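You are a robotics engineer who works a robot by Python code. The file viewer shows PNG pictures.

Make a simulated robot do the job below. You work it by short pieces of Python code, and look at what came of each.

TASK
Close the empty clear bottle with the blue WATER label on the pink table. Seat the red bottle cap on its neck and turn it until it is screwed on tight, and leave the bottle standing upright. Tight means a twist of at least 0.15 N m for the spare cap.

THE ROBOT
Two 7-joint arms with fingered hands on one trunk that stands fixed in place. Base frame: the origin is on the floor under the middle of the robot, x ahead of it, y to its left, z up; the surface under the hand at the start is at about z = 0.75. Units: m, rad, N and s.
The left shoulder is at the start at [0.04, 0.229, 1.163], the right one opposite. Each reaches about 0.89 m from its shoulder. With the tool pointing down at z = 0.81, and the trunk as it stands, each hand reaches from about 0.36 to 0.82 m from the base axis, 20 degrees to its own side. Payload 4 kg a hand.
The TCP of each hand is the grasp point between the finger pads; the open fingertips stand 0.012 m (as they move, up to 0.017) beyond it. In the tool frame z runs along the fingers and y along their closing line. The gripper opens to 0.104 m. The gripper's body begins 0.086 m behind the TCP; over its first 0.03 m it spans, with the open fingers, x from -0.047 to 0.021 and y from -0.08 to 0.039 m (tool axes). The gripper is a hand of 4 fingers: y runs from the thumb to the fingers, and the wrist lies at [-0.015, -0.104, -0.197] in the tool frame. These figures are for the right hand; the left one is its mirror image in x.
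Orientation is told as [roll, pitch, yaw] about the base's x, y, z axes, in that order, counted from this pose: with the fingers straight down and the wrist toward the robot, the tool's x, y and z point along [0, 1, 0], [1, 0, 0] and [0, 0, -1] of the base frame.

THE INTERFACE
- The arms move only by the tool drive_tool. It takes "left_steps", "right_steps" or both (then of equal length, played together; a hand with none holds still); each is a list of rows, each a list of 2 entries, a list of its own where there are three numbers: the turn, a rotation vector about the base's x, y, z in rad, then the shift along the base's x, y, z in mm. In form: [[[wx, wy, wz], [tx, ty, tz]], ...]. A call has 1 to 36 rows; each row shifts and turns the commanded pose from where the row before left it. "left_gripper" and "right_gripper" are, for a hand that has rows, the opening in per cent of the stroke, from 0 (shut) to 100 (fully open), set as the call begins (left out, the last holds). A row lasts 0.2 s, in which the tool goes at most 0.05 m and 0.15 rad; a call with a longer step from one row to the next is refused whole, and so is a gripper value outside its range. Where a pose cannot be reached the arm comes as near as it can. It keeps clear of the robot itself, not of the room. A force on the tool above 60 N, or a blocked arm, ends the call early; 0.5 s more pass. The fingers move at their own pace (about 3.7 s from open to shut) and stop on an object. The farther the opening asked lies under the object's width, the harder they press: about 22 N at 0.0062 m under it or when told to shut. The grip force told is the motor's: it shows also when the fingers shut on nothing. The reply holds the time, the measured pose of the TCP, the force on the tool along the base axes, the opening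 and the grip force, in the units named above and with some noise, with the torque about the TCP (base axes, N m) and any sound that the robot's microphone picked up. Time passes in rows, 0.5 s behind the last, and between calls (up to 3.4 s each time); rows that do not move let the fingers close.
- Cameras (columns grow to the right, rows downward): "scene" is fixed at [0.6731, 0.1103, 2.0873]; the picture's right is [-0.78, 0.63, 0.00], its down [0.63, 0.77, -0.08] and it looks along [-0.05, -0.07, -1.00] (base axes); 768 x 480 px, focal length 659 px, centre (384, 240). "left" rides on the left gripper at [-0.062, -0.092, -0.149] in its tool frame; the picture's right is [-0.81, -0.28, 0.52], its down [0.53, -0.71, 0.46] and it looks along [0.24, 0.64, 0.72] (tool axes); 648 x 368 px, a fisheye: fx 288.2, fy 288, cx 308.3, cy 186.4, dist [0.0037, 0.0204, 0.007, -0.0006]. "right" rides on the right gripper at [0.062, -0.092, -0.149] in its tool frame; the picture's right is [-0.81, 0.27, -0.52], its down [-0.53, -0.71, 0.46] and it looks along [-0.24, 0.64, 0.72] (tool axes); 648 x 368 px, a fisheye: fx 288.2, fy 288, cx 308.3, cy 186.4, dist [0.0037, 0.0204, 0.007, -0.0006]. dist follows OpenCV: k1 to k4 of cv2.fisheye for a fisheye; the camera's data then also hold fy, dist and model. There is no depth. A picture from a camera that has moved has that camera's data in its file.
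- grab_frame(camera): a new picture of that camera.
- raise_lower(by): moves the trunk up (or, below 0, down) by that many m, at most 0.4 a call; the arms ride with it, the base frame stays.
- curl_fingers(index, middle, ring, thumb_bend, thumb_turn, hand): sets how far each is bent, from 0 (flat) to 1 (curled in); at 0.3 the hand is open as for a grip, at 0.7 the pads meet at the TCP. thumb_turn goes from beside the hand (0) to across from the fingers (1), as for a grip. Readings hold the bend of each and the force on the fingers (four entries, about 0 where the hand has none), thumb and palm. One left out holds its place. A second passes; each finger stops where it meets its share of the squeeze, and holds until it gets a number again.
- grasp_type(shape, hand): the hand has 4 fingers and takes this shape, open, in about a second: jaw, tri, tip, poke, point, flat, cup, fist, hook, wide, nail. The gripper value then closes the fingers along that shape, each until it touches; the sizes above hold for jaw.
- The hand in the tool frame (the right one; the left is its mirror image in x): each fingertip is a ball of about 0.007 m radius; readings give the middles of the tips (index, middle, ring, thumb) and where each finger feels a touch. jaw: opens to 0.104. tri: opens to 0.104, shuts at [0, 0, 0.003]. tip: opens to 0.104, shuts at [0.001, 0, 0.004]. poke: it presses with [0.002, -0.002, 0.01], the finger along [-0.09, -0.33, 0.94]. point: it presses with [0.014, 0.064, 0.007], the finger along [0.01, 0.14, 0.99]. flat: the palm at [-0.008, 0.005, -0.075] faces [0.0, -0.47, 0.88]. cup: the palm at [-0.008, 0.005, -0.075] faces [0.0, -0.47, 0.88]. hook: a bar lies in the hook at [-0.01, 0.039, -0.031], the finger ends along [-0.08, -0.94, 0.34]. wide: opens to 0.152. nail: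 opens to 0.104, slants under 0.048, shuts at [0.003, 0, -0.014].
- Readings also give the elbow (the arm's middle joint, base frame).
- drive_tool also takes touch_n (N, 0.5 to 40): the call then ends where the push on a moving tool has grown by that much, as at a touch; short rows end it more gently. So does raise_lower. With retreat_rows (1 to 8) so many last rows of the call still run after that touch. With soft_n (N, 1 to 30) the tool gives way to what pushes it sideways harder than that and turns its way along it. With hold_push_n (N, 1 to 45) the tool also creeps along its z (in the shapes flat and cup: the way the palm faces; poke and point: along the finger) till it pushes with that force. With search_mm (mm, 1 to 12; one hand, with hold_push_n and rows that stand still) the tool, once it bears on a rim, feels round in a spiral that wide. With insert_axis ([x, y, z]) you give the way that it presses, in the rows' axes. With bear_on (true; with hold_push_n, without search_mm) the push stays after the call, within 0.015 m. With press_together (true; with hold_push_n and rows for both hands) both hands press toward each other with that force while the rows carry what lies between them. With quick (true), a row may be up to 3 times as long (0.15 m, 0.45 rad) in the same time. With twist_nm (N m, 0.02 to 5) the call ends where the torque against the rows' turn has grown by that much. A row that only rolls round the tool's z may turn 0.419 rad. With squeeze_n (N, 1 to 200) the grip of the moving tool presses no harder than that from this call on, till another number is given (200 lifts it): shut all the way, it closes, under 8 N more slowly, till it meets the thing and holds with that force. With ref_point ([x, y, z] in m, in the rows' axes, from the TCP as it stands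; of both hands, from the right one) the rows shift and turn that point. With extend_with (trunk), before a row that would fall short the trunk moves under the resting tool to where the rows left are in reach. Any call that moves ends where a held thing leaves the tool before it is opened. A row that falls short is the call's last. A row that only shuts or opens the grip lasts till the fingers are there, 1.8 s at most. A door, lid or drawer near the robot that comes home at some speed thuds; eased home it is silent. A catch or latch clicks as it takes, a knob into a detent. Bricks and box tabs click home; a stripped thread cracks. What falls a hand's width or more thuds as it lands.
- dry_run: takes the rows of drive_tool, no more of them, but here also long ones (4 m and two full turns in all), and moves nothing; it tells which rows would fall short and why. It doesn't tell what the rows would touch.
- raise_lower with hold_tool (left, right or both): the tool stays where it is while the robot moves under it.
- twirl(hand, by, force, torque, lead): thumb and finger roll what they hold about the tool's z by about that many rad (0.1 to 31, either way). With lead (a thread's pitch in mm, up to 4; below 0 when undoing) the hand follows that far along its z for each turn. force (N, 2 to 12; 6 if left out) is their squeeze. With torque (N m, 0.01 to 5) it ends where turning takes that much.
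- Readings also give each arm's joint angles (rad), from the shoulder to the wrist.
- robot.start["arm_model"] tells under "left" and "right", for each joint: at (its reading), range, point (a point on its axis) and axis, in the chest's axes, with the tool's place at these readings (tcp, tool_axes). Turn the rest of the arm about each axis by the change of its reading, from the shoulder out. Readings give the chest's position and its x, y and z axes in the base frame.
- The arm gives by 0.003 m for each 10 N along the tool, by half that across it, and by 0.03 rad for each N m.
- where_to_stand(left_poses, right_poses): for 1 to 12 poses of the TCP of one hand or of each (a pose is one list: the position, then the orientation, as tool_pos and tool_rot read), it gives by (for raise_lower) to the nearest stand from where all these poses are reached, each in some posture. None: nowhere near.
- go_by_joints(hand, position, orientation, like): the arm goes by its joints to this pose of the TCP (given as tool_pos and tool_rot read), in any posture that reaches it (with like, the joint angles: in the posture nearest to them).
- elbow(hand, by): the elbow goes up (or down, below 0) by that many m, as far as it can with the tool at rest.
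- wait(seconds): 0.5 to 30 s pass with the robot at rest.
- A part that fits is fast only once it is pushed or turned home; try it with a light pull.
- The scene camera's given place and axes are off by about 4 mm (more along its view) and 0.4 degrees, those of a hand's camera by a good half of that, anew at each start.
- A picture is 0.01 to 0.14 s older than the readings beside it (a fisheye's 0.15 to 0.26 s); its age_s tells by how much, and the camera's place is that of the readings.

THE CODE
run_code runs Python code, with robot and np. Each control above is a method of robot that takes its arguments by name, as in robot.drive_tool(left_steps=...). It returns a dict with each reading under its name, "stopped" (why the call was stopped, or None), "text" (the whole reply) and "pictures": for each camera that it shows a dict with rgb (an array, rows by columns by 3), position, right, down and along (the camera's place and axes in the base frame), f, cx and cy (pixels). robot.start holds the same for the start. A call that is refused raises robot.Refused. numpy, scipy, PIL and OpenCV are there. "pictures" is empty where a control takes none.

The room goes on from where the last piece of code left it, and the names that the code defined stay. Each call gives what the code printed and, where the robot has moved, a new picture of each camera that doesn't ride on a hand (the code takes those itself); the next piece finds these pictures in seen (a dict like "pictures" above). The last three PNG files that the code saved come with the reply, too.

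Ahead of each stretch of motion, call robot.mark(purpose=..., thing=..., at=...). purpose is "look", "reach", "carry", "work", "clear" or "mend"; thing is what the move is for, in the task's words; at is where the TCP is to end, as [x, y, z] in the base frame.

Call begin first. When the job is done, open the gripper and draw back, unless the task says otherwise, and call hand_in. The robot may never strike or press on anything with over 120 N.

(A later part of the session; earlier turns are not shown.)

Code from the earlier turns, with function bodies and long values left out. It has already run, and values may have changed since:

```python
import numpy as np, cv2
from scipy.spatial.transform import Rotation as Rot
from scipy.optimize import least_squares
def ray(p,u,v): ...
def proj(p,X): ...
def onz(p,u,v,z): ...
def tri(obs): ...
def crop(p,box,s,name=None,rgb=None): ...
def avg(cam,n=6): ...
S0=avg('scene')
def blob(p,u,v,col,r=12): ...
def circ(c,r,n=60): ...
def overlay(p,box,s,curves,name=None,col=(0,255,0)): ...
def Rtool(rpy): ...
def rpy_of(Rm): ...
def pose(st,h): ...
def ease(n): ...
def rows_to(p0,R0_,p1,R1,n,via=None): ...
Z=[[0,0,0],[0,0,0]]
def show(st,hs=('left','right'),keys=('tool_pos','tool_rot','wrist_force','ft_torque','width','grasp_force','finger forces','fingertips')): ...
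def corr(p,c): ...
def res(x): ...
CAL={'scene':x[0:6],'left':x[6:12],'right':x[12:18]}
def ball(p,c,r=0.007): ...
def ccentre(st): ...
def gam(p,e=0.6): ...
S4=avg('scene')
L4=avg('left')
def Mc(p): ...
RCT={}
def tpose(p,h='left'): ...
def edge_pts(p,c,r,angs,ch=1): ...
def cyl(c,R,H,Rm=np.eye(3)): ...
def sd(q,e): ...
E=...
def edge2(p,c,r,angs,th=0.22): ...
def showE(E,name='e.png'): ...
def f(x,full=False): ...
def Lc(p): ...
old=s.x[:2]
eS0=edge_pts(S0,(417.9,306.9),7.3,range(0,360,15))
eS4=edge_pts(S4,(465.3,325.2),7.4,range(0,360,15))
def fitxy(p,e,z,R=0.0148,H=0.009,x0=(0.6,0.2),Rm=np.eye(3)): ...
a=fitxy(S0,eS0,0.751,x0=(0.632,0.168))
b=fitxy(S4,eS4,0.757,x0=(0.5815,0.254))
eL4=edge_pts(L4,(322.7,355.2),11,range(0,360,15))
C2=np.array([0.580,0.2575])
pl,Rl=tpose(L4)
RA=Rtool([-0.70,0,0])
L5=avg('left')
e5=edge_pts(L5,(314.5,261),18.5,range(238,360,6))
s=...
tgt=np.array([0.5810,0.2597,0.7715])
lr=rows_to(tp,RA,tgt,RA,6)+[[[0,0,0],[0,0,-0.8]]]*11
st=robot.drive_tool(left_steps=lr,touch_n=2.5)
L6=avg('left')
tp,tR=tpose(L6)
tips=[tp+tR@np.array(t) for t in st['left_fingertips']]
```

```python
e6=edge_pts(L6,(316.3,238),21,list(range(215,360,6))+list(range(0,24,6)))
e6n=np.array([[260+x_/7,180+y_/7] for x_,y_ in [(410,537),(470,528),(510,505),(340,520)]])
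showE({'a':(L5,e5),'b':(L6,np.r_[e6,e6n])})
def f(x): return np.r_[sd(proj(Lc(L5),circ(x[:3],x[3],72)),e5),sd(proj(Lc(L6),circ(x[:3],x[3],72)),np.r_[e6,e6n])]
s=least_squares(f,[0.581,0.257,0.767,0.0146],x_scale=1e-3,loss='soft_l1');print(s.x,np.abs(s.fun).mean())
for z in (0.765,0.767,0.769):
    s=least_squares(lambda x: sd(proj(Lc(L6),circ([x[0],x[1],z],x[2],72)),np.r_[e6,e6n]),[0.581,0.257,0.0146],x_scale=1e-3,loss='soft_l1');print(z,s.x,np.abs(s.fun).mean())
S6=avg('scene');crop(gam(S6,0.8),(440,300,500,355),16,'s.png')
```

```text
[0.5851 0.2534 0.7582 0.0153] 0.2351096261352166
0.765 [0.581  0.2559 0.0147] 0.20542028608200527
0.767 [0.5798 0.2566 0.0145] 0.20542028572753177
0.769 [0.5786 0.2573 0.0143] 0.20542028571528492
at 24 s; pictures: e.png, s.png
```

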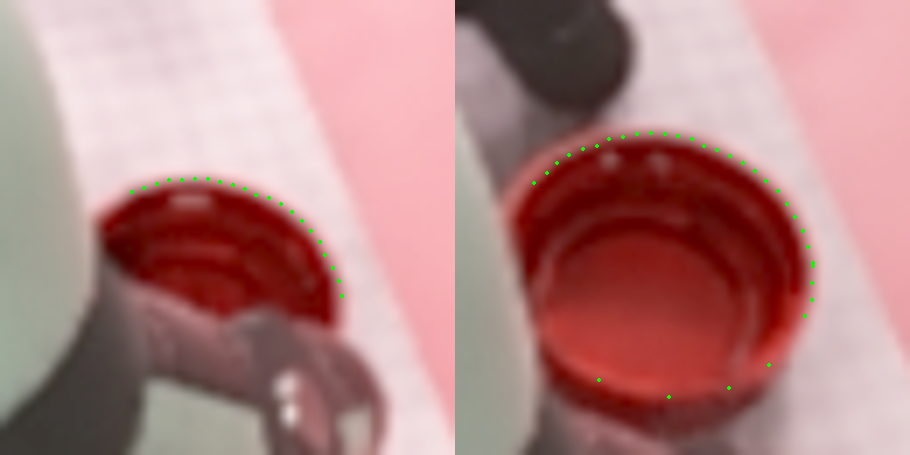

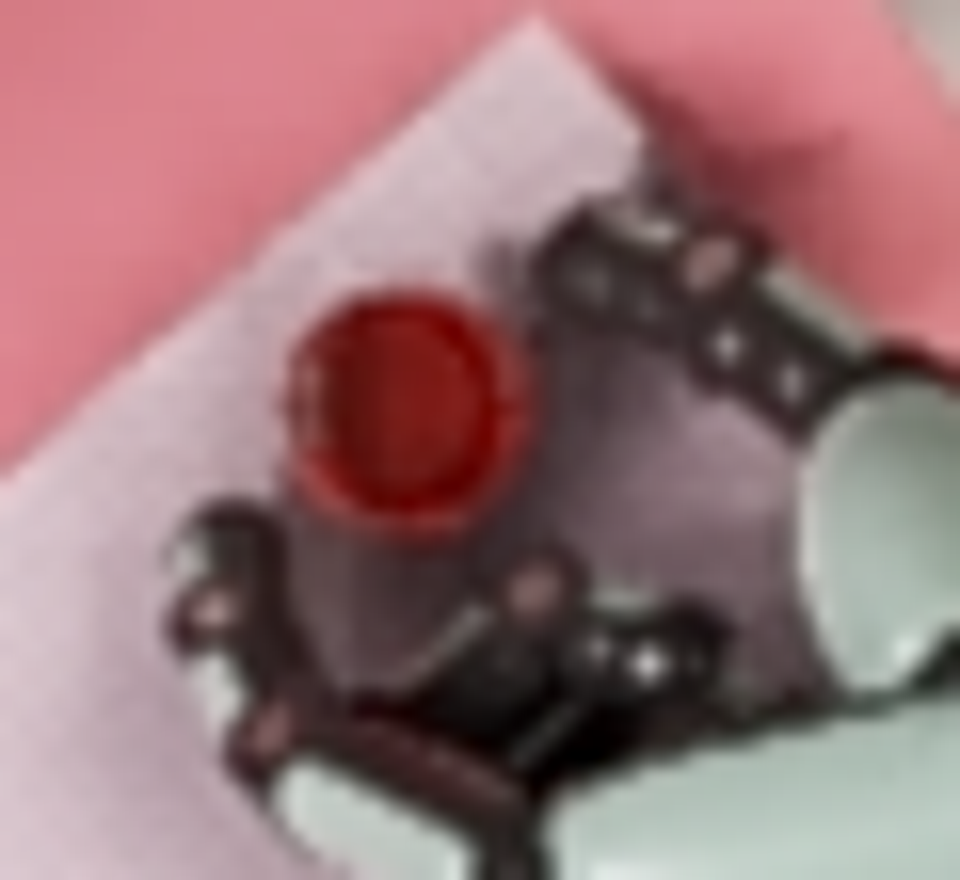

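```python
robot.mark(purpose='mend',thing='red bottle cap',at=[0.580,0.2595,0.7678])
st=robot.drive_tool(left_steps=[[[0,0,0],[0,-0.5,-0.3]]]+[Z]*7,left_gripper=0,squeeze_n=3.5)
show(st,('left',));print(st.get('left_touch'),st.get('left_mean force'),st['right_grasp_force'])
L7=avg('left');st7=st;tp,tR=tpose(L7);print(tp,rpy_of(tR))
tips=[tp+tR@np.array(t) for t in st['left_fingertips']];print(tips)
print([None if t is None else tp+tR@np.array(t) for t in st.get('left_touch',[])])
overlay(gam(Lc(L7)),(260,180,370,310),7,[ball(L7,tips[i],0.006) for i in (0,3)]+[cyl([0.5804,0.2563,0.755],0.0146,0.011)],'l2.png')
S7=avg('scene');crop(gam(S7,0.8),(440,300,500,355),16,'s.png')
```

```text
t 26.5 stopped None
  left tool_pos [0.5803, 0.2603, 0.768]
  left tool_rot [-0.702, 0.001, 0.0]
  left wrist_force [-0.4, -0.6, 0.5]
  left ft_torque [0.0, 0.01, 0.02]
  left width 0.025
  left grasp_force 2.9
  left finger forces [4.1, 0.0, 0.0, 0.1, 4.6, 0.0]
  left fingertips [[-0.0004, 0.0175, 0.0043], [0.0081, -0.004, -0.0518], [0.0249, -0.0071, -0.0601], [-0.001, -0.0234, 0.0033]]
[[0.0003, 0.0126, 0.0039], None, None, [-0.0003, -0.0165, 0.0046]] [-0.07, -0.18, 0.41] 12.5
[0.5799 0.2599 0.7682] [-0.6991  0.0005  0.0019]
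[array([0.5974, 0.2569, 0.7652]), array([0.5759, 0.2995, 0.8026]), array([0.5727, 0.3177, 0.7982]), array([0.5565, 0.257 , 0.7663])]
[array([0.5925, 0.2577, 0.765 ]), None, None, array([0.5634, 0.2567, 0.7649])]
at 27 s; pictures: scene, l2.png, s.png
```

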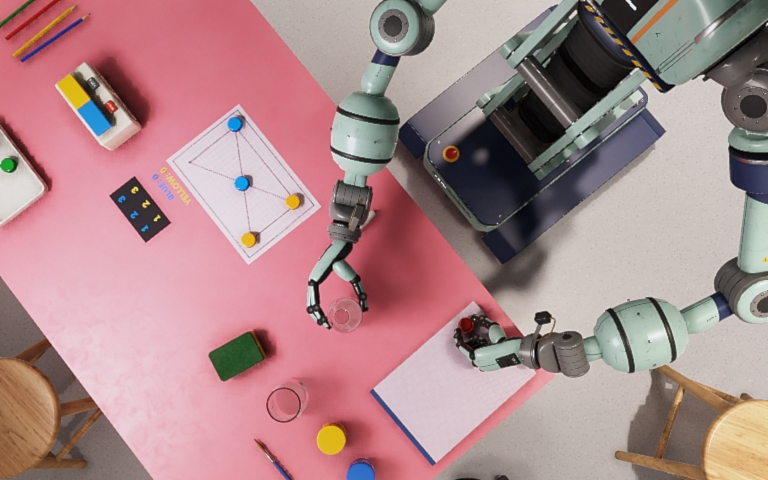

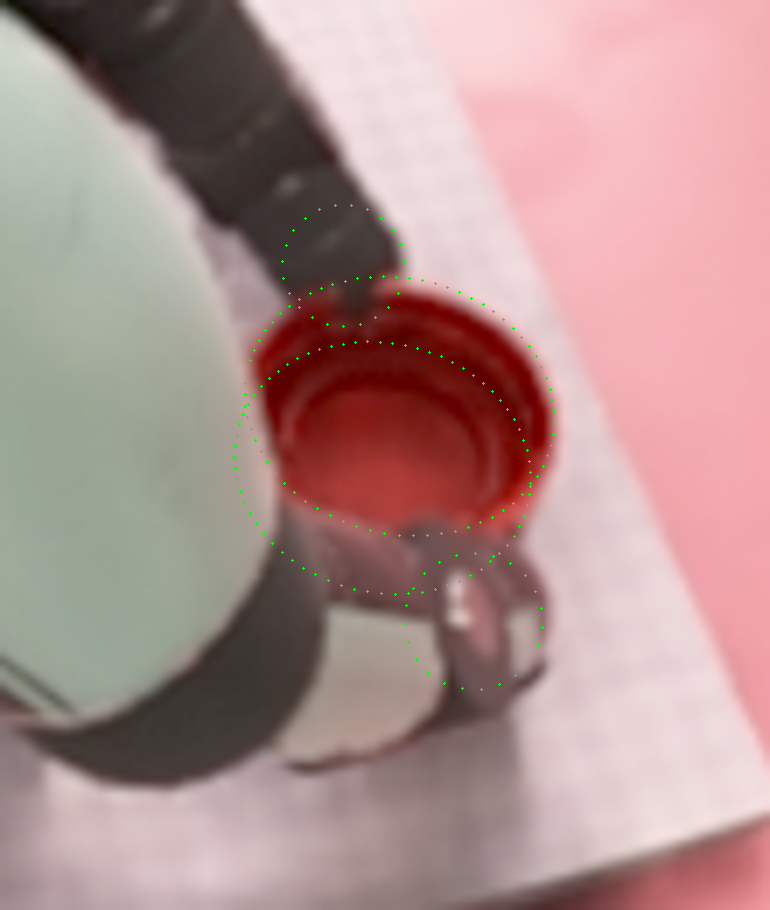

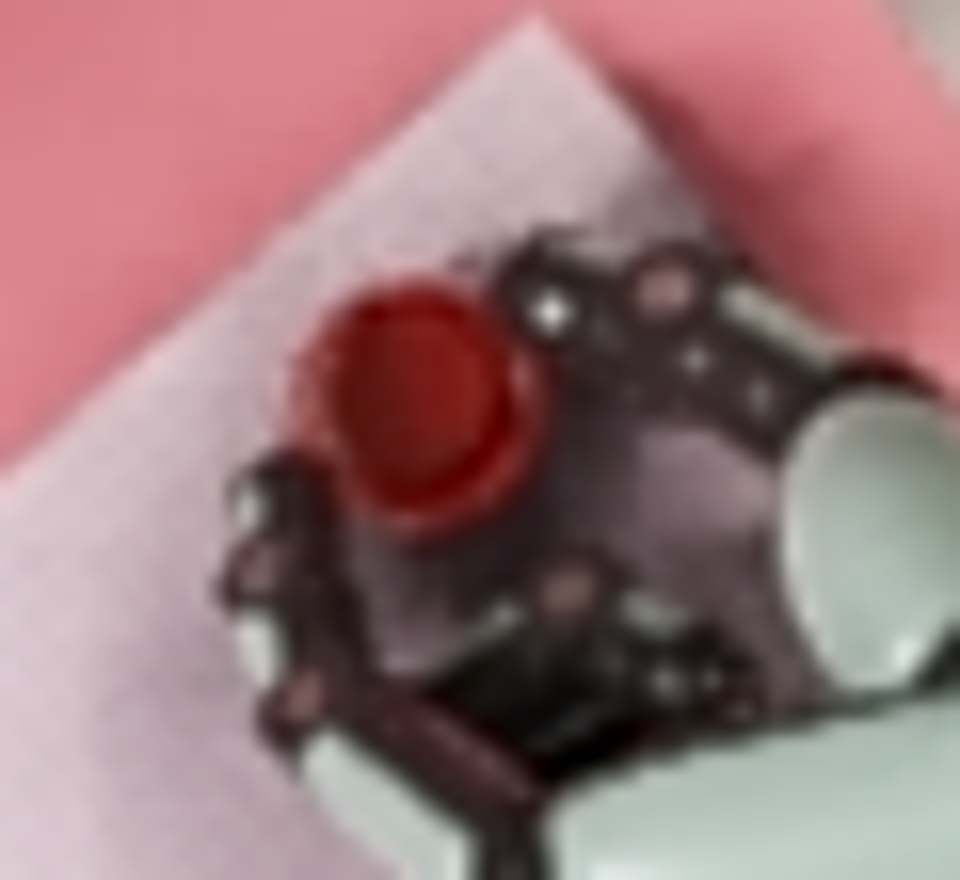

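```python
def rows_from(poses):
    return [[[float(v) for v in Rot.from_matrix(b[1]@a[1].T).as_rotvec()],[float(v) for v in (b[0]-a[0])*1000]] for a,b in zip(poses[:-1],poses[1:])]
def trap(n,k=3):
    v=np.minimum(1,np.minimum(np.arange(1,n+1),np.arange(n,0,-1))/(k+0.)); return np.r_[0,np.cumsum(v)/v.sum()]
PIN=np.array([0.0,-0.002,0.0042])
P0=tp+tR@PIN; print(P0)
poses=[(tp,tR),(tp+[0,0,0.0015],tR)]
for s_ in trap(14)[1:]:
    ph=s_*np.pi/2; Rm=Rot.from_rotvec([ph,0,0]).as_matrix()@tR
    h=0.010*np.cos(ph)+0.0148*np.sin(ph)+0.002
    poses.append((np.array([P0[0],P0[1],P0[2]-0.010+h])-Rm@PIN,Rm))
lr=rows_from(poses)
robot.mark(purpose='mend',thing='red bottle cap',at=[float(v) for v in poses[-1][0]])
st=robot.drive_tool(left_steps=lr)
def look(st,n=4):
    p=avg('left',n);tp,tR=tpose(p);print('tool',tp,rpy_of(tR))
    tips=[tp+tR@np.array(t) for t in st['left_fingertips']];print('tips',tips[0],tips[1],tips[3])
    print('touch',[None if t is None else tp+tR@np.array(t) for t in st.get('left_touch',[])],st.get('left_touch'))
    return p,tp,tR,tips
show(st,('left',))
L8,tp,tR,tips=look(st);st8=st
crop(gam(L8),(260,180,370,310),7,'l2.png')
S8=avg('scene');crop(gam(S8,0.8),(440,300,500,355),16,'s.png')
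```

```text
[0.5779 0.2572 0.765 ]
t 30.0 stopped None
  left tool_pos [0.5802, 0.2534, 0.7754]
  left tool_rot [0.874, 0.005, 0.0]
  left wrist_force [-1.0, 0.3, 0.1]
  left ft_torque [-0.03, -0.01, 0.02]
  left width 0.023
  left grasp_force 3.2
  left finger forces [4.1, 0.1, 0.1, 0.1, 4.1, 0.0]
  left fingertips [[0.0002, 0.0194, 0.0045], [0.008, -0.004, -0.0529], [0.0244, -0.0058, -0.0608], [-0.0009, -0.0222, 0.003]]
tool [0.5811 0.2538 0.7753] [ 0.8719  0.0048 -0.0009]
tips [0.6005 0.2573 0.7724] [0.5773 0.2184 0.8154] [0.5589 0.2555 0.7728]
touch [array([0.5953, 0.2568, 0.7727]), None, None, array([0.5652, 0.2553, 0.7728])] [[0.0, 0.0142, 0.0039], None, None, [-0.001, -0.0159, 0.0028]]
at 30 s; pictures: scene, l2.png, s.png
```

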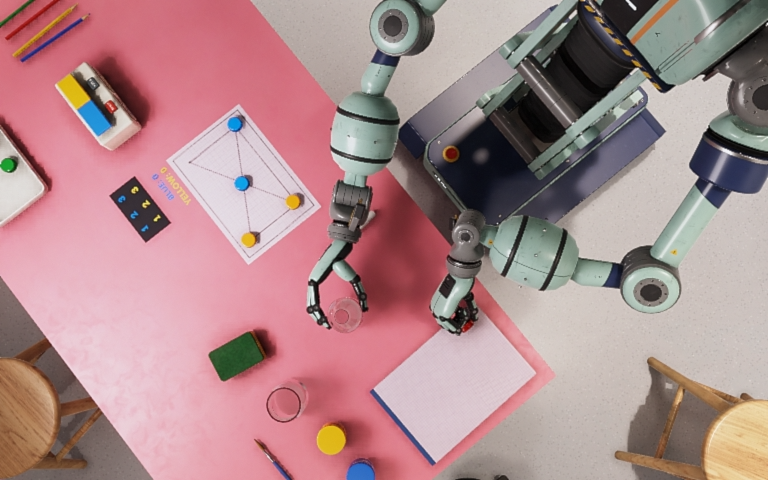

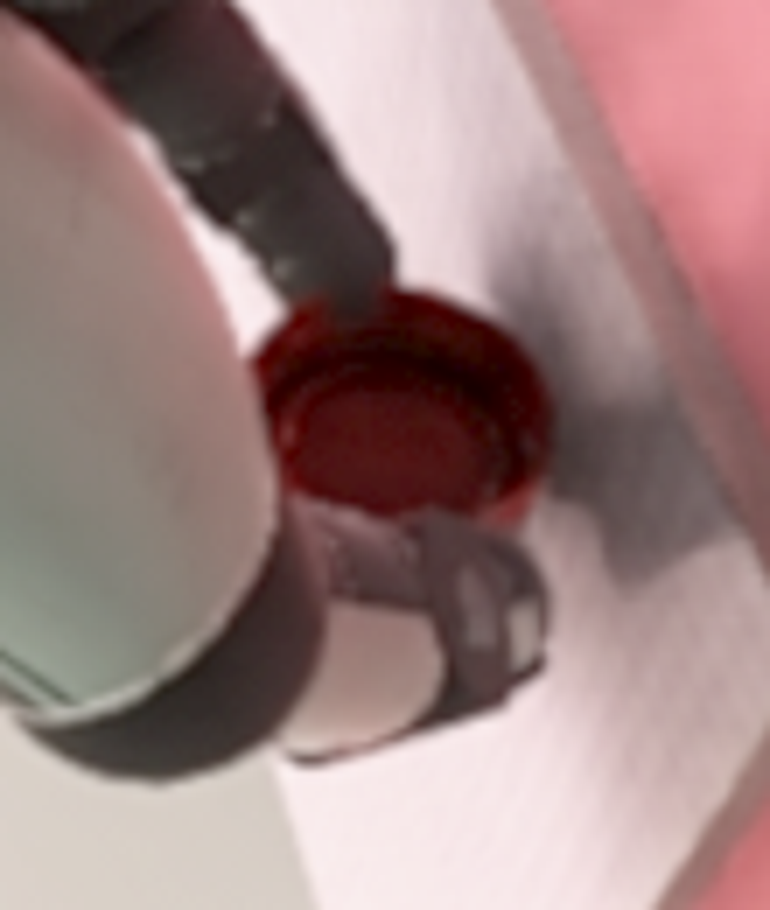

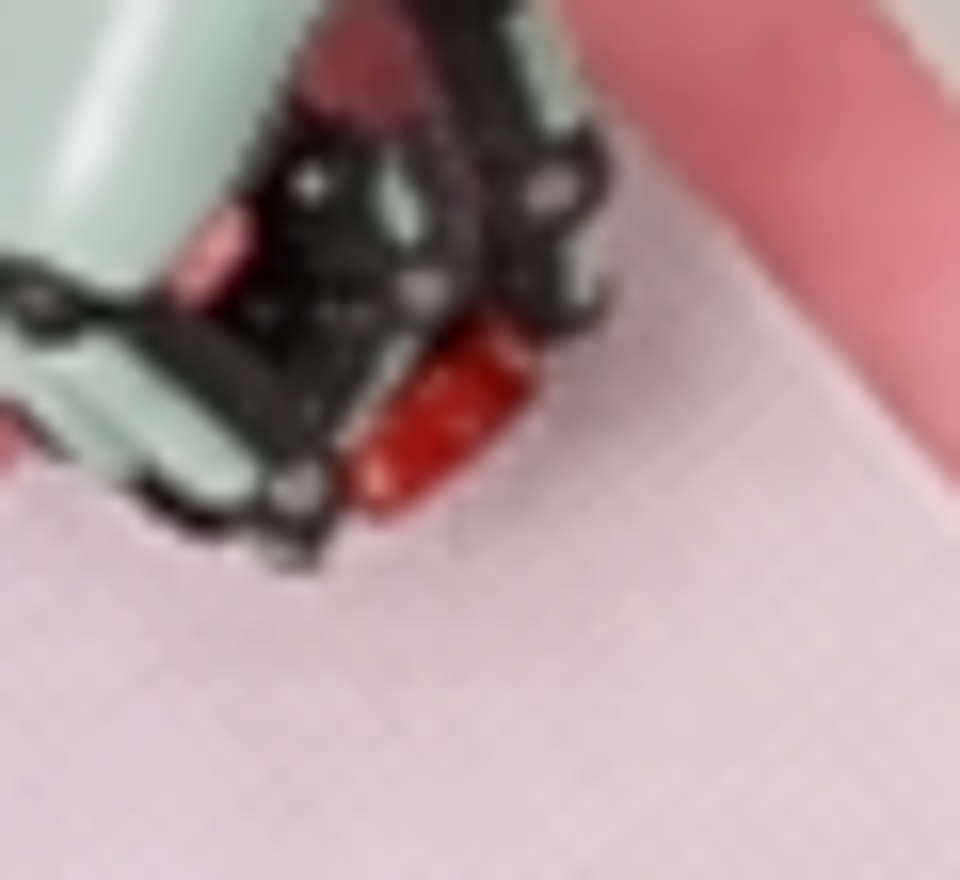

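```python
robot.mark(purpose='mend',thing='red bottle cap',at=[float(v) for v in tp-[0,0,0.003]])
st=robot.drive_tool(left_steps=[[[0,0,0],[0,0,-0.6]]]*5+[Z]*2,touch_n=2)
show(st,('left',));print(st.get('left_mean force'))
L9,tp,tR,tips=look(st)
crop(gam(L9),(260,180,370,310),7,'l1.png')
```

```text
t 31.7 stopped stopped in row 6 (left hand): the force on the tool changed by as much as was asked; the commanded pose now lies on the row's line, as far along as the tool got
  left tool_pos [0.5792, 0.2524, 0.7728]
  left tool_rot [0.874, 0.005, 0.0]
  left wrist_force [0.0, 0.6, 1.7]
  left ft_torque [-0.01, 0.02, -0.05]
  left width 0.0226
  left grasp_force 2.9
  left finger forces [4.4, 0.1, 0.0, 0.0, 4.0, 0.0]
  left fingertips [[0.0002, 0.0194, 0.0045], [0.008, -0.004, -0.0529], [0.0244, -0.0058, -0.0608], [-0.0009, -0.0222, 0.003]]
None
tool [0.5807 0.2539 0.7734] [ 0.8712  0.0038 -0.0008]
tips [0.6001 0.2574 0.7706] [0.5769 0.2185 0.8136] [0.5585 0.2556 0.7709]
touch [array([0.5949, 0.2567, 0.771 ]), None, None, array([0.5644, 0.2549, 0.7713])] [[0.0, 0.0142, 0.0037], None, None, [-0.001, -0.0163, 0.0022]]
at 32 s; pictures: scene, l1.png
```

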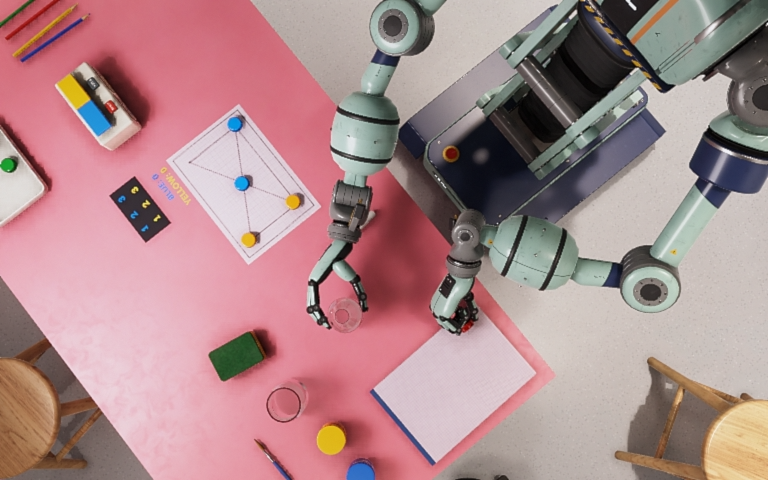

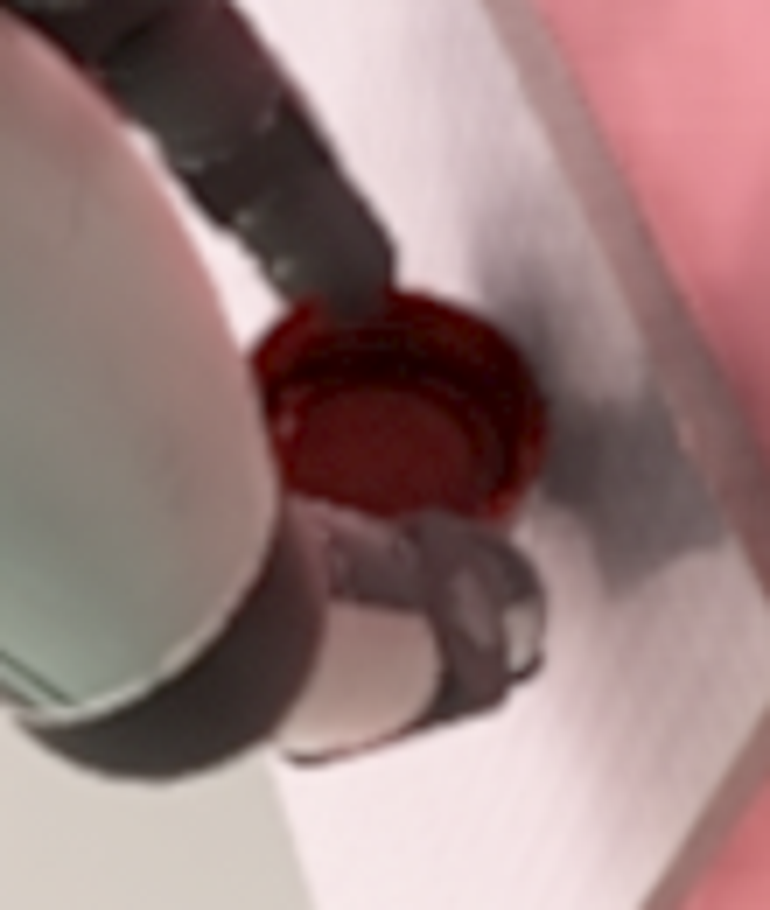

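```python
robot.mark(purpose='mend',thing='red bottle cap',at=[float(v) for v in tp])
st=robot.drive_tool(left_steps=[Z]*2,left_gripper=36)
show(st,('left',))
L10,tp,tR,tips=look(st)
crop(gam(L10),(260,180,370,310),7,'l1.png')
S10=avg('scene');crop(gam(S10,0.8),(440,300,500,355),16,'s.png')
```

```text
t 33.3 stopped None
  left tool_pos [0.5791, 0.2525, 0.7724]
  left tool_rot [0.871, 0.005, 0.001]
  left wrist_force [-0.3, -0.1, -0.6]
  left ft_torque [-0.01, -0.03, 0.0]
  left width 0.0388
  left grasp_force 0.0
  left finger forces [0.0, 0.0, 0.1, 0.1, 0.1, 0.0]
  left fingertips [[0.0003, 0.0256, 0.0043], [0.0089, -0.0041, -0.048], [0.0254, -0.0072, -0.0557], [0.0007, -0.0273, 0.0028]]
tool [0.5806 0.2539 0.7731] [ 0.871   0.0044 -0.0009]
tips [0.6062 0.2574 0.7704] [0.5767 0.223  0.8108] [0.5533 0.2566 0.7719]
touch [] None
at 33 s; pictures: scene, l1.png, s.png
```

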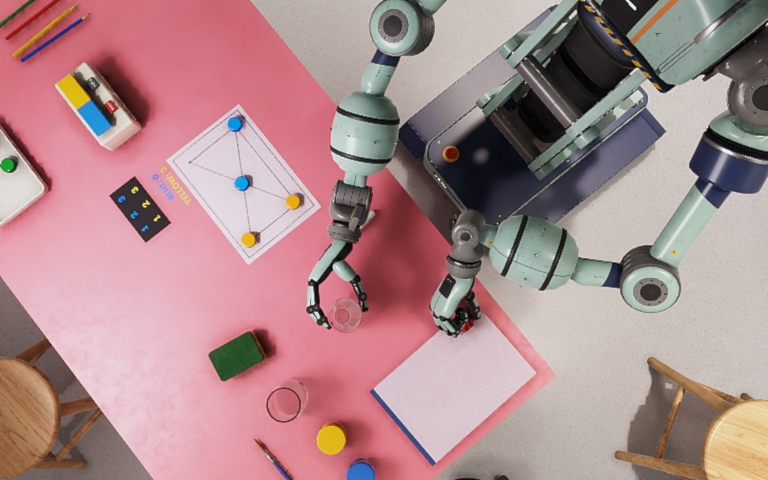

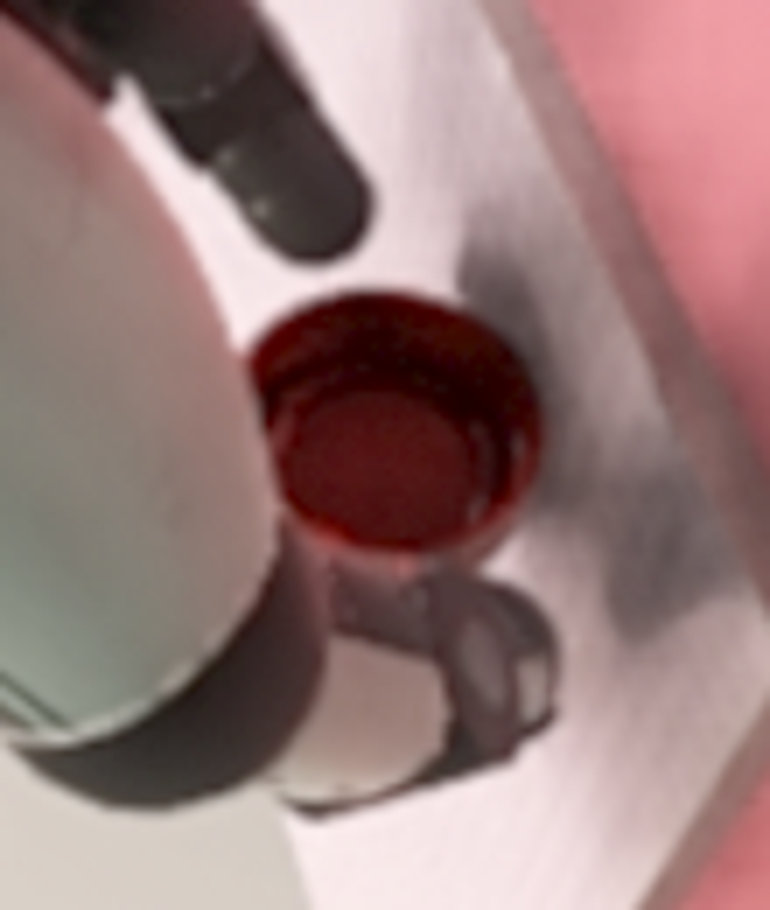

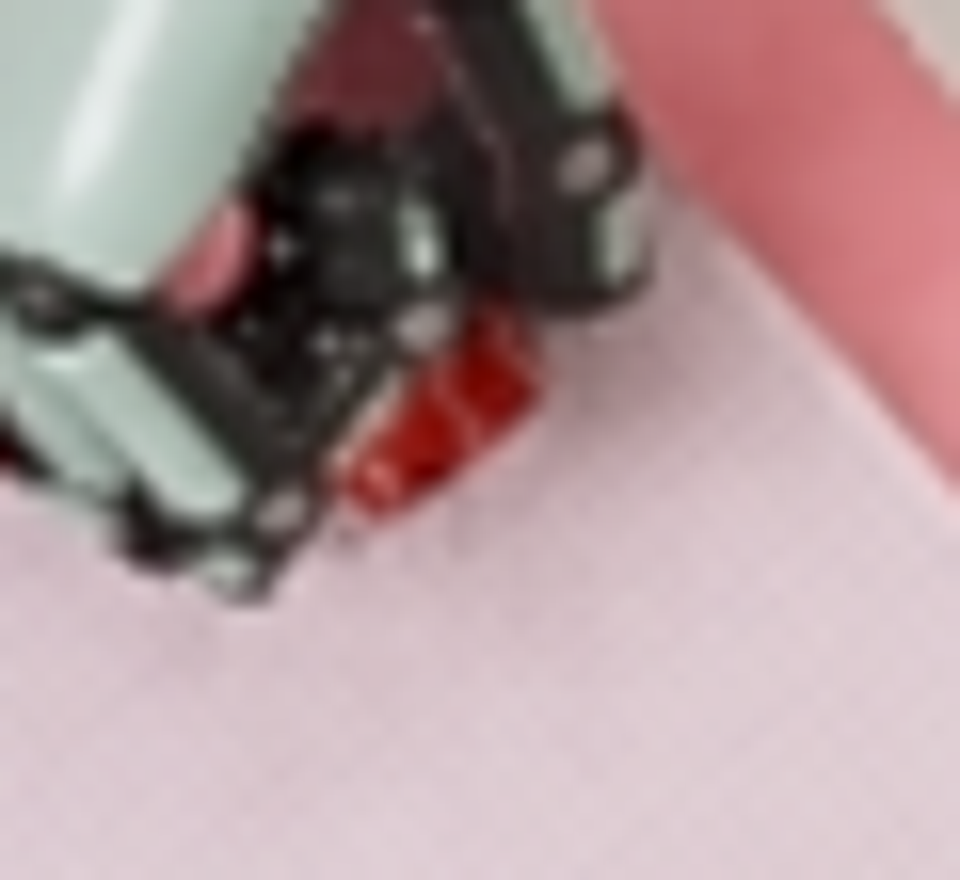

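```python
PIN=np.array([-0.0003,-0.001,0.0037])
P0=tp+tR@PIN; P1=np.array([0.5797,0.2607,0.7705]); RC=Rtool([-0.80,0,0]); rv=Rot.from_matrix(RC@tR.T).as_rotvec()
poses=[]
for s_ in trap(15):
    Rm=Rot.from_rotvec(rv*s_).as_matrix()@tR; poses.append((P0+(P1-P0)*s_-Rm@PIN,Rm))
robot.mark(purpose='mend',thing='red bottle cap',at=[float(v) for v in poses[-1][0]])
st=robot.drive_tool(left_steps=rows_from(poses))
show(st,('left',))
L11,tp,tR,tips=look(st)
RS=Rot.from_rotvec([np.pi/2,0,0]).as_matrix()
overlay(gam(Lc(L11)),(260,180,370,310),7,[ball(L11,tips[i],0.006) for i in (0,3)]+[cyl([0.5797,0.2665,0.7700],0.0146,0.0117,RS)],'l1.png')
S11=avg('scene');crop(gam(S11,0.8),(440,300,500,355),16,'s.png')
```

```text
t 36.7 stopped None
  left tool_pos [0.5798, 0.2637, 0.7724]
  left tool_rot [-0.802, 0.001, -0.002]
  left wrist_force [0.3, 0.4, -0.7]
  left ft_torque [0.02, 0.02, 0.01]
  left width 0.0383
  left grasp_force 0.0
  left finger forces [0.0, 0.0, 0.0, 0.1, 0.0, 0.0]
  left fingertips [[0.0003, 0.0256, 0.0043], [0.0089, -0.0041, -0.048], [0.0254, -0.0072, -0.0557], [0.0007, -0.0273, 0.0028]]
tool [0.5802 0.264  0.7726] [-0.801   0.001  -0.0012]
tips [0.6058 0.261  0.7694] [0.5762 0.3046 0.7996] [0.5529 0.2625 0.7702]
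touch [] None
at 37 s; pictures: scene, l1.png, s.png
```

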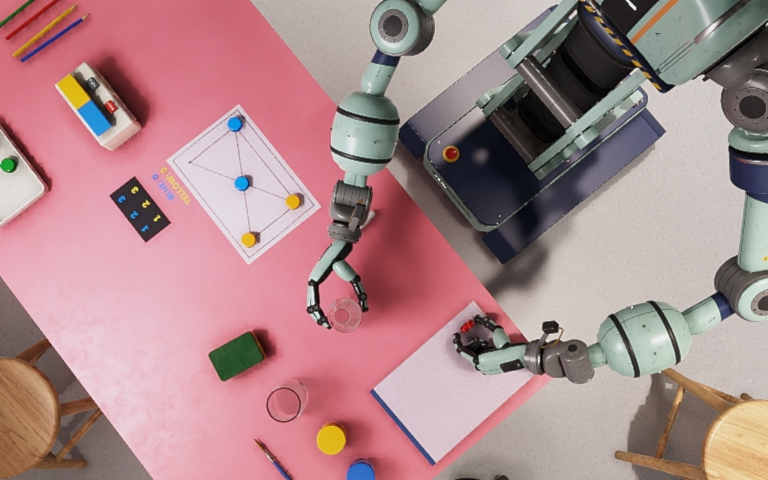

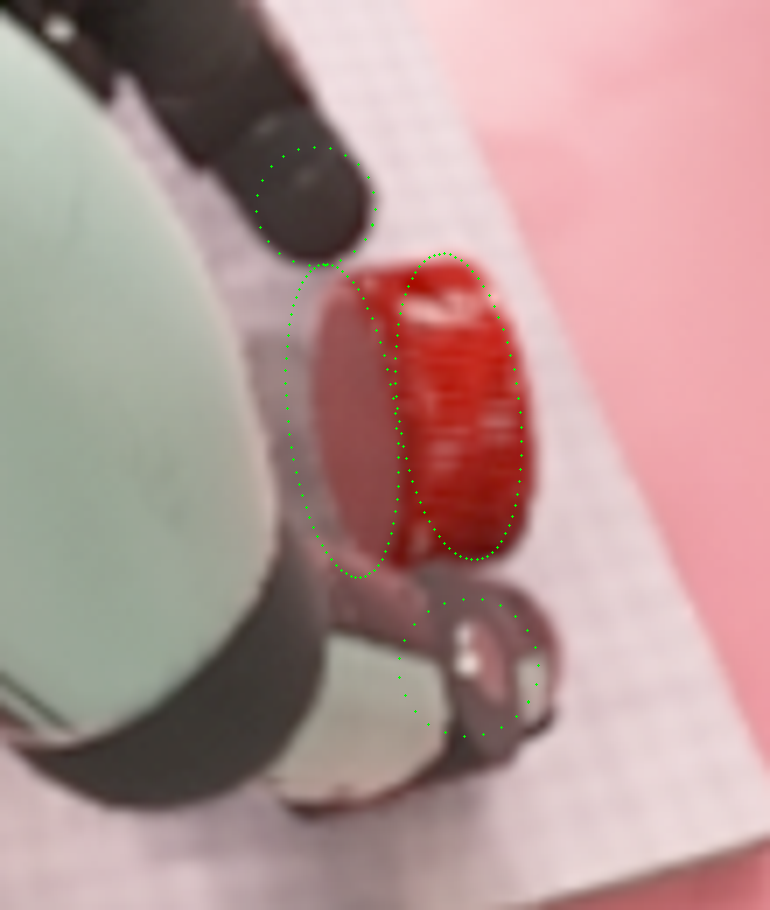

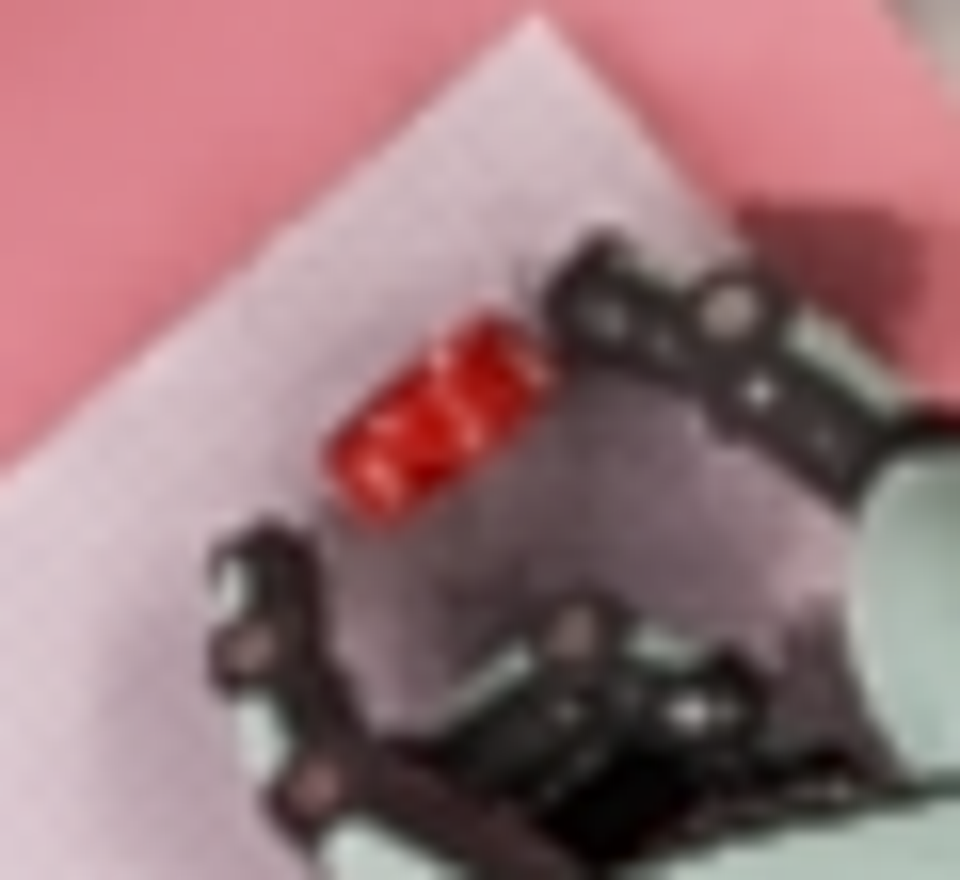

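```python
e11=np.array([[260+x_/7,180+y_/7] for x_,y_ in [(400,262),(445,252),(475,256),(500,295),(520,360),(535,430),(539,490),(525,545),(490,562),(440,567),(352,272),(325,295),(313,350),(314,420),(325,490),(343,540)]])
def capcloud(c,Rm,R=0.0147,H=0.0118,rho=0.0015):
    # c: centre of the open rim, local z toward the closed top
    return np.r_[circ([0,0,0],R,72),circ([0,0,H-rho],R,72),circ([0,0,H-0.3*rho],R-0.3*rho,72),circ([0,0,H],R-rho,72)]@Rm.T+c
RS2=Rot.from_rotvec([-np.pi/2,0,0]).as_matrix()
s=least_squares(lambda x: sd(proj(Lc(L11),capcloud([x[0],x[1],0.7702],Rot.from_rotvec([0,0,x[2]]).as_matrix()@RS2,x[3],x[4])),e11),[0.5797,0.2535,0,0.0147,0.0118],x_scale=1e-3);print(s.x,np.abs(s.fun).mean());capside=s.x
robot.mark(purpose='mend',thing='red bottle cap',at=[float(v) for v in tp+[0,-0.001,0]])
st=robot.drive_tool(left_steps=[[[0,0,0],[0,-1.2,0.2]]]+[Z]*5,left_gripper=0,squeeze_n=4)
show(st,('left',))
L12,tp,tR,tips=look(st)
crop(gam(L12),(260,180,370,310),7,'l1.png')
S12=avg('scene');crop(gam(S12,0.8),(440,300,500,355),16,'s.png')
crop(gam(S12,1.0),(320,290,370,340),16,'s2.png')
```

```text
[0.5792 0.2536 0.0154 0.0147 0.0109] 0.44473136564283267
t 38.2 stopped None
  left tool_pos [0.5799, 0.2618, 0.7724]
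  left tool_rot [-0.8, 0.001, -0.002]
  left wrist_force [-0.2, 0.2, 0.2]
  left ft_torque [0.01, -0.04, 0.01]
  left width 0.0265
  left grasp_force 3.6
  left finger forces [3.5, 0.0, 0.0, 0.0, 3.5, 0.0]
  left fingertips [[0.0001, 0.0207, 0.0041], [0.008, -0.0045, -0.0542], [0.0259, -0.0068, -0.0603], [-0.0003, -0.0195, 0.0036]]
tool [0.5821 0.2619 0.7735] [-0.8     0.0028  0.0007]
tips [0.6028 0.259  0.7705] [0.5777 0.3063 0.8055] [0.5626 0.2591 0.7712]
touch [array([0.5987, 0.2588, 0.771 ]), None, None, array([0.5688, 0.2594, 0.772 ])] [[-0.0004, 0.0166, 0.0039], None, None, [-0.0007, -0.0133, 0.0028]]
at 38 s; pictures: scene, l1.png, s.png, s2.png
```

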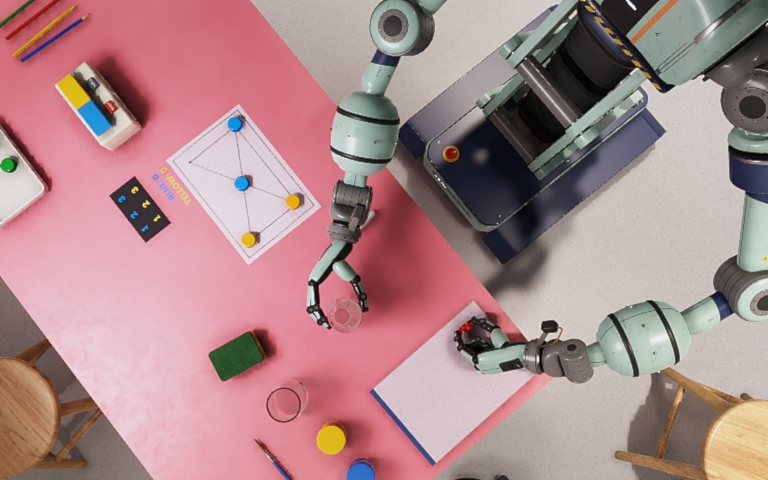

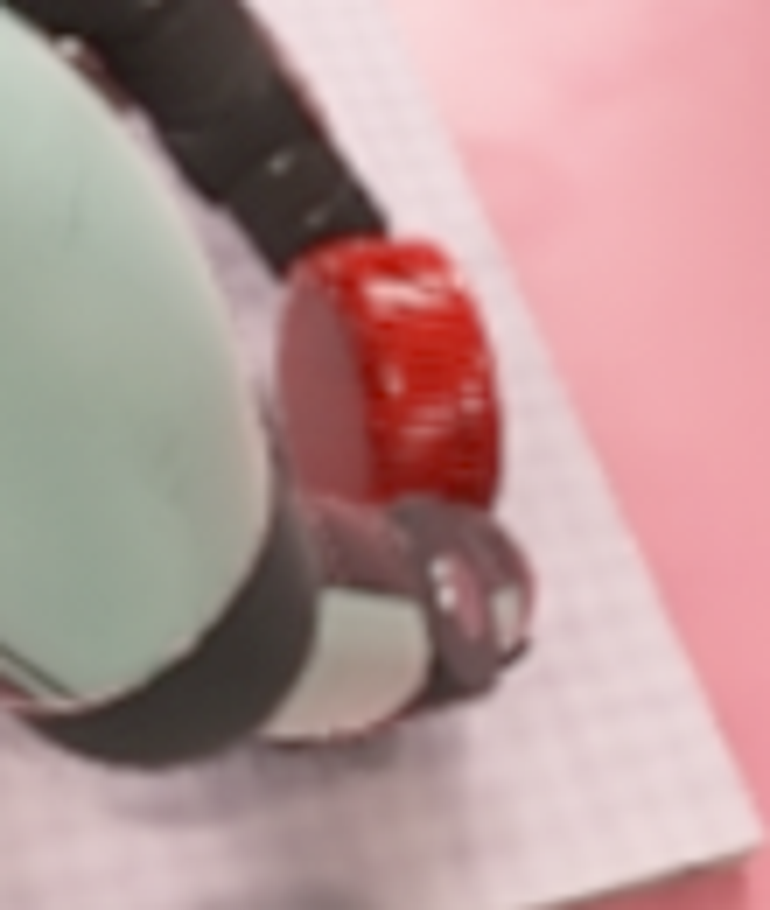

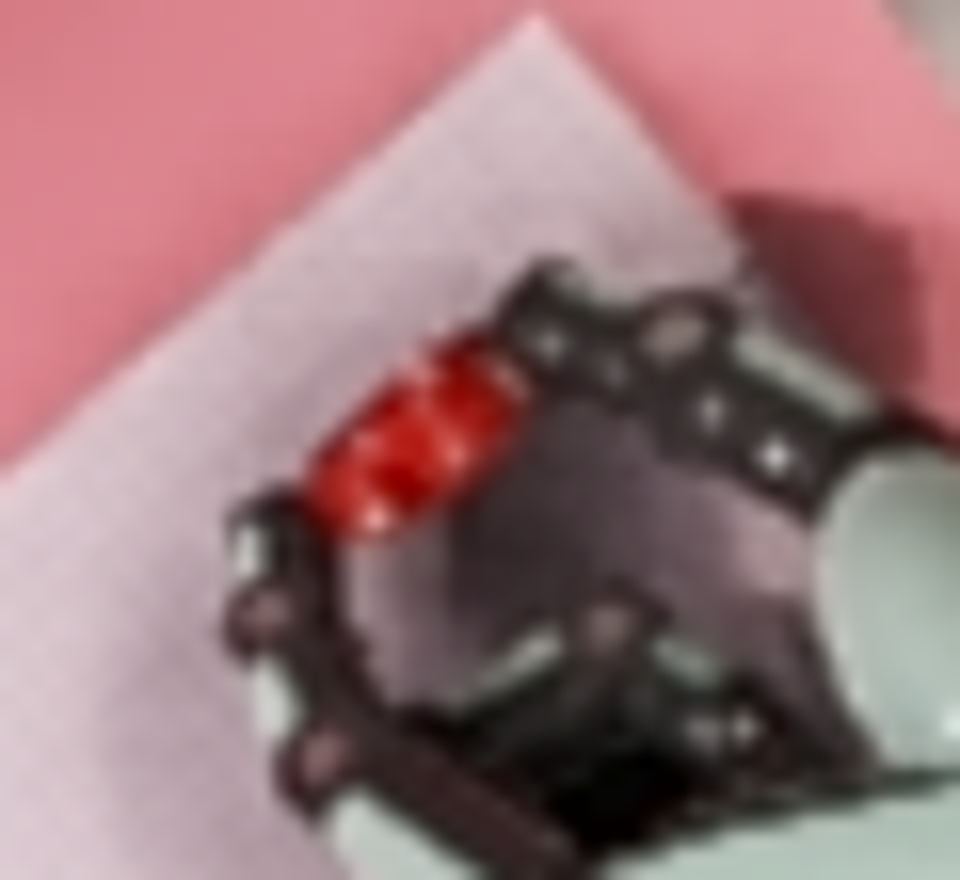

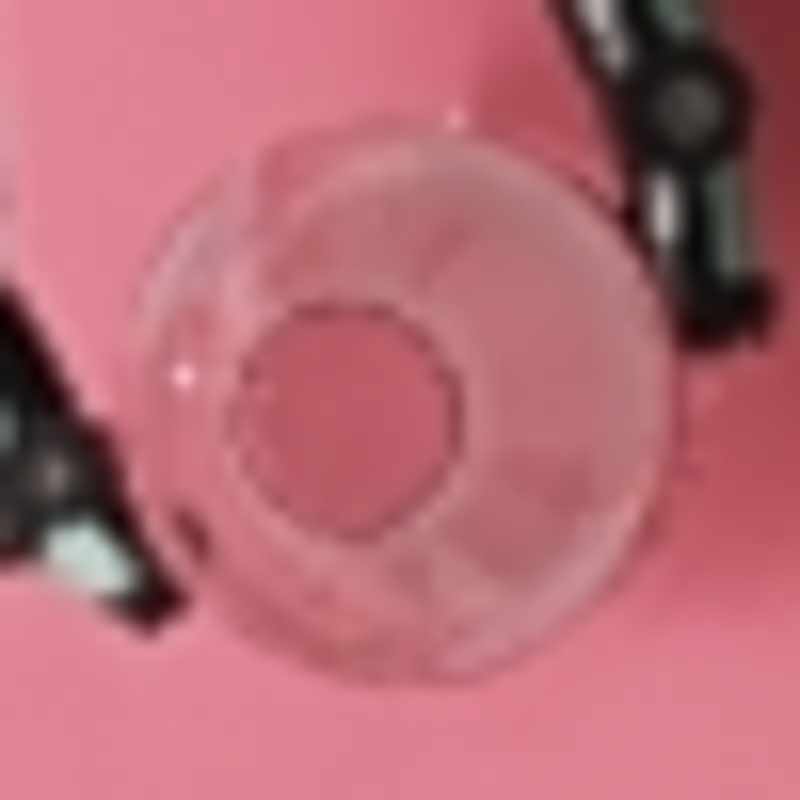

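```python
e12=np.array([[260+x_/7,180+y_/7] for x_,y_ in [(415,236),(445,250),(470,290),(490,350),(501,420),(503,470),(497,505),(345,238),(305,255),(285,290),(277,350),(280,420)]])
s=least_squares(lambda x: np.r_[sd(proj(Lc(L12),capcloud([x[0],x[1],0.7704],Rot.from_rotvec([x[3],0,x[2]]).as_matrix()@RS2,0.0147,0.011)),e12),x[3]/0.1],[0.582,0.2535,0,0],x_scale=1e-3);print(s.x,np.abs(s.fun).mean())
Rc=Rot.from_rotvec([0,0,s.x[2]]).as_matrix()@RS2
CT=tR.T@(np.r_[s.x[:2],0.7704]-tp); AT=tR.T@Rc[:,2]; print('rim in tool',CT,'axis',AT)
print('neck scene',onz(S12,341.7,316.3,0.963),'left',onz(Lc(L4),371.5,103.5,0.963))
N=np.array([0.7475,0.0915,0.963])
def level(Rm,a):
    u=Rm@a; v=np.cross(u,[0,0,1.]); return Rot.from_rotvec(v/np.linalg.norm(v)*np.arccos(u[2])).as_matrix()@Rm
RD=level(Rtool([0.77,0,-0.35]),AT); print(rpy_of(RD))
tgt=N+[0,0,0.009]-RD@CT
n=22; s_=ease(n); rv=Rot.from_matrix(RD@tR.T).as_rotvec()
lr=[[[0,0,0],[0,0,1.5]],[[0,0,0],[0,0,3]]]+rows_to(tp+[0,0,0.0045],tR,tgt,RD,n,via=[[0.59,0.24,0.95],[0.68,0.14,1.04]])
print(tgt,max(np.linalg.norm(r[1]) for r in lr),max(np.linalg.norm(r[0]) for r in lr))
print(robot.dry_run(left_steps=lr+[[[0,0,0],[0,0,-15]]]+[[[0,0,-0.2],[0,0,0]]]*10)['text'])
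print(np.cumsum([r[1] for r in lr],0)[10:]/1000+tp)
```

```text
[ 0.5845  0.2538  0.0467 -0.0165] 0.2709829122380091
rim in tool [-0.0034  0.0024  0.0079] axis [ 0.696  -0.046  -0.7165]
neck scene [0.7502 0.0915 0.963 ] left [0.7476 0.093  0.963 ]
[ 0.7709  0.046  -0.35  ]
[0.7446 0.0893 0.9802] 27.202428079730865 0.11457596624240787
left hand would fall short: row 35 (row 35: the arm is stretched; short by 0.002 m and 0.105 rad; no clear posture reaches the last pose from here; it does with the tool turned by [0.262, -0.279, 0.367] rad about the base axes; with extend_with the robot looks for a place from which the rows are in reach)
left fingertips at the last pose, as now bent (base frame): [[0.73, 0.073, 0.961], [0.721, 0.113, 1.01], [0.728, 0.11, 1.027], [0.758, 0.102, 0.964]]
[[0.6174 0.214  0.9284]
 [0.6291 0.2007 0.9487]
 [0.6421 0.1864 0.966 ]
 [0.656  0.1717 0.9798]
 [0.6701 0.1571 0.9898]
 [0.6841 0.1432 0.9959]
 [0.6974 0.1305 0.9985]
 [0.7094 0.1193 0.9981]
 [0.72   0.1099 0.9955]
 [0.7288 0.1023 0.9916]
 [0.7357 0.0965 0.9874]
 [0.7406 0.0925 0.9836]
 [0.7436 0.0901 0.9811]
 [0.7446 0.0893 0.9802]]
at 38 s; pictures: scene
```

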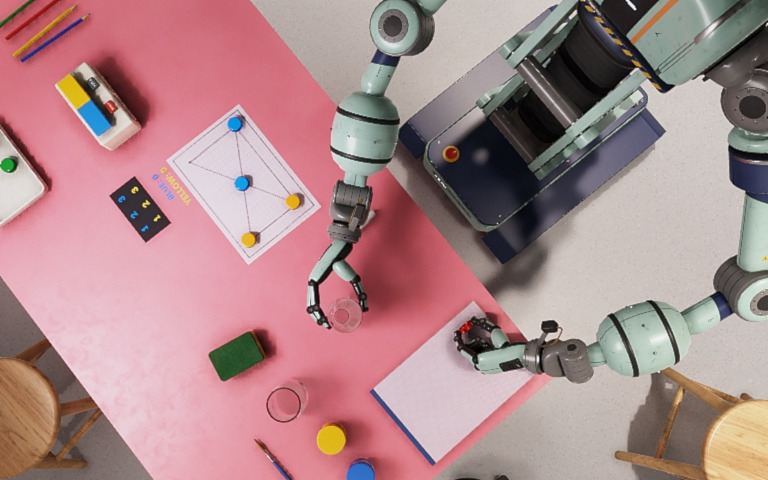

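```python
N=np.array([0.7473,0.092,0.963])
tgt=N+[0,0,0.011]-RD@CT
lr=[[[0,0,0],[0,0,1.5]],[[0,0,0],[0,0,3]]]+rows_to(tp+[0,0,0.0045],tR,tgt,RD,n,via=[[0.59,0.24,0.95],[0.69,0.13,1.045]])
robot.mark(purpose='carry',thing='red bottle cap',at=[float(v) for v in tgt])
st=robot.drive_tool(left_steps=lr)
show(st)
L13,tp,tR,tips=look(st)
R13=avg('right');S13=avg('scene')
crop(gam(L13,0.8),(270,180,400,300),7,'l.png')
crop(gam(R13,0.8),(90,60,230,200),7,'r.png')
crop(gam(S13,1.0),(320,290,370,340),16,'s2.png')
```

```text
t 43.4 stopped None
  left tool_pos [0.7427, 0.0898, 0.9815]
  left tool_rot [0.772, 0.046, -0.349]
  left wrist_force [0.6, -0.3, 0.4]
  left ft_torque [0.0, -0.01, -0.01]
  left width 0.0264
  left grasp_force 3.9
  left finger forces [3.5, 0.0, 0.0, 0.0, 3.5, 0.0]
  left fingertips [[0.0001, 0.0207, 0.0041], [0.0081, -0.0045, -0.0552], [0.025, -0.0063, -0.0623], [-0.0003, -0.0195, 0.0036]]
  right tool_pos [0.7477, 0.0929, 0.8576]
  right tool_rot [1.5, -0.01, -0.241]
  right wrist_force [-0.1, -0.8, 0.2]
  right ft_torque [-0.08, 0.0, 0.0]
  right width 0.0551
  right grasp_force 12.4
  right finger forces [6.2, 2.9, 1.8, 0.0, 10.4, 0.1]
  right fingertips [[0.0061, 0.0349, 0.0039], [-0.011, 0.036, 0.0044], [-0.0274, 0.0359, -0.0002], [-0.0001, -0.0349, 0.0038]]
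tool [0.7416 0.0899 0.9826] [ 0.7743  0.0445 -0.3491]
tips [0.7619 0.0856 0.9788] [0.7281 0.0599 1.0279] [0.724  0.0987 0.9807]
touch [array([0.7571, 0.0869, 0.9783]), None, None, array([0.7293, 0.0964, 0.9809])] [[-0.0007, 0.0157, 0.0043], None, None, [-0.0002, -0.0137, 0.003]]
at 43 s; pictures: scene, l.png, r.png, s2.png
```

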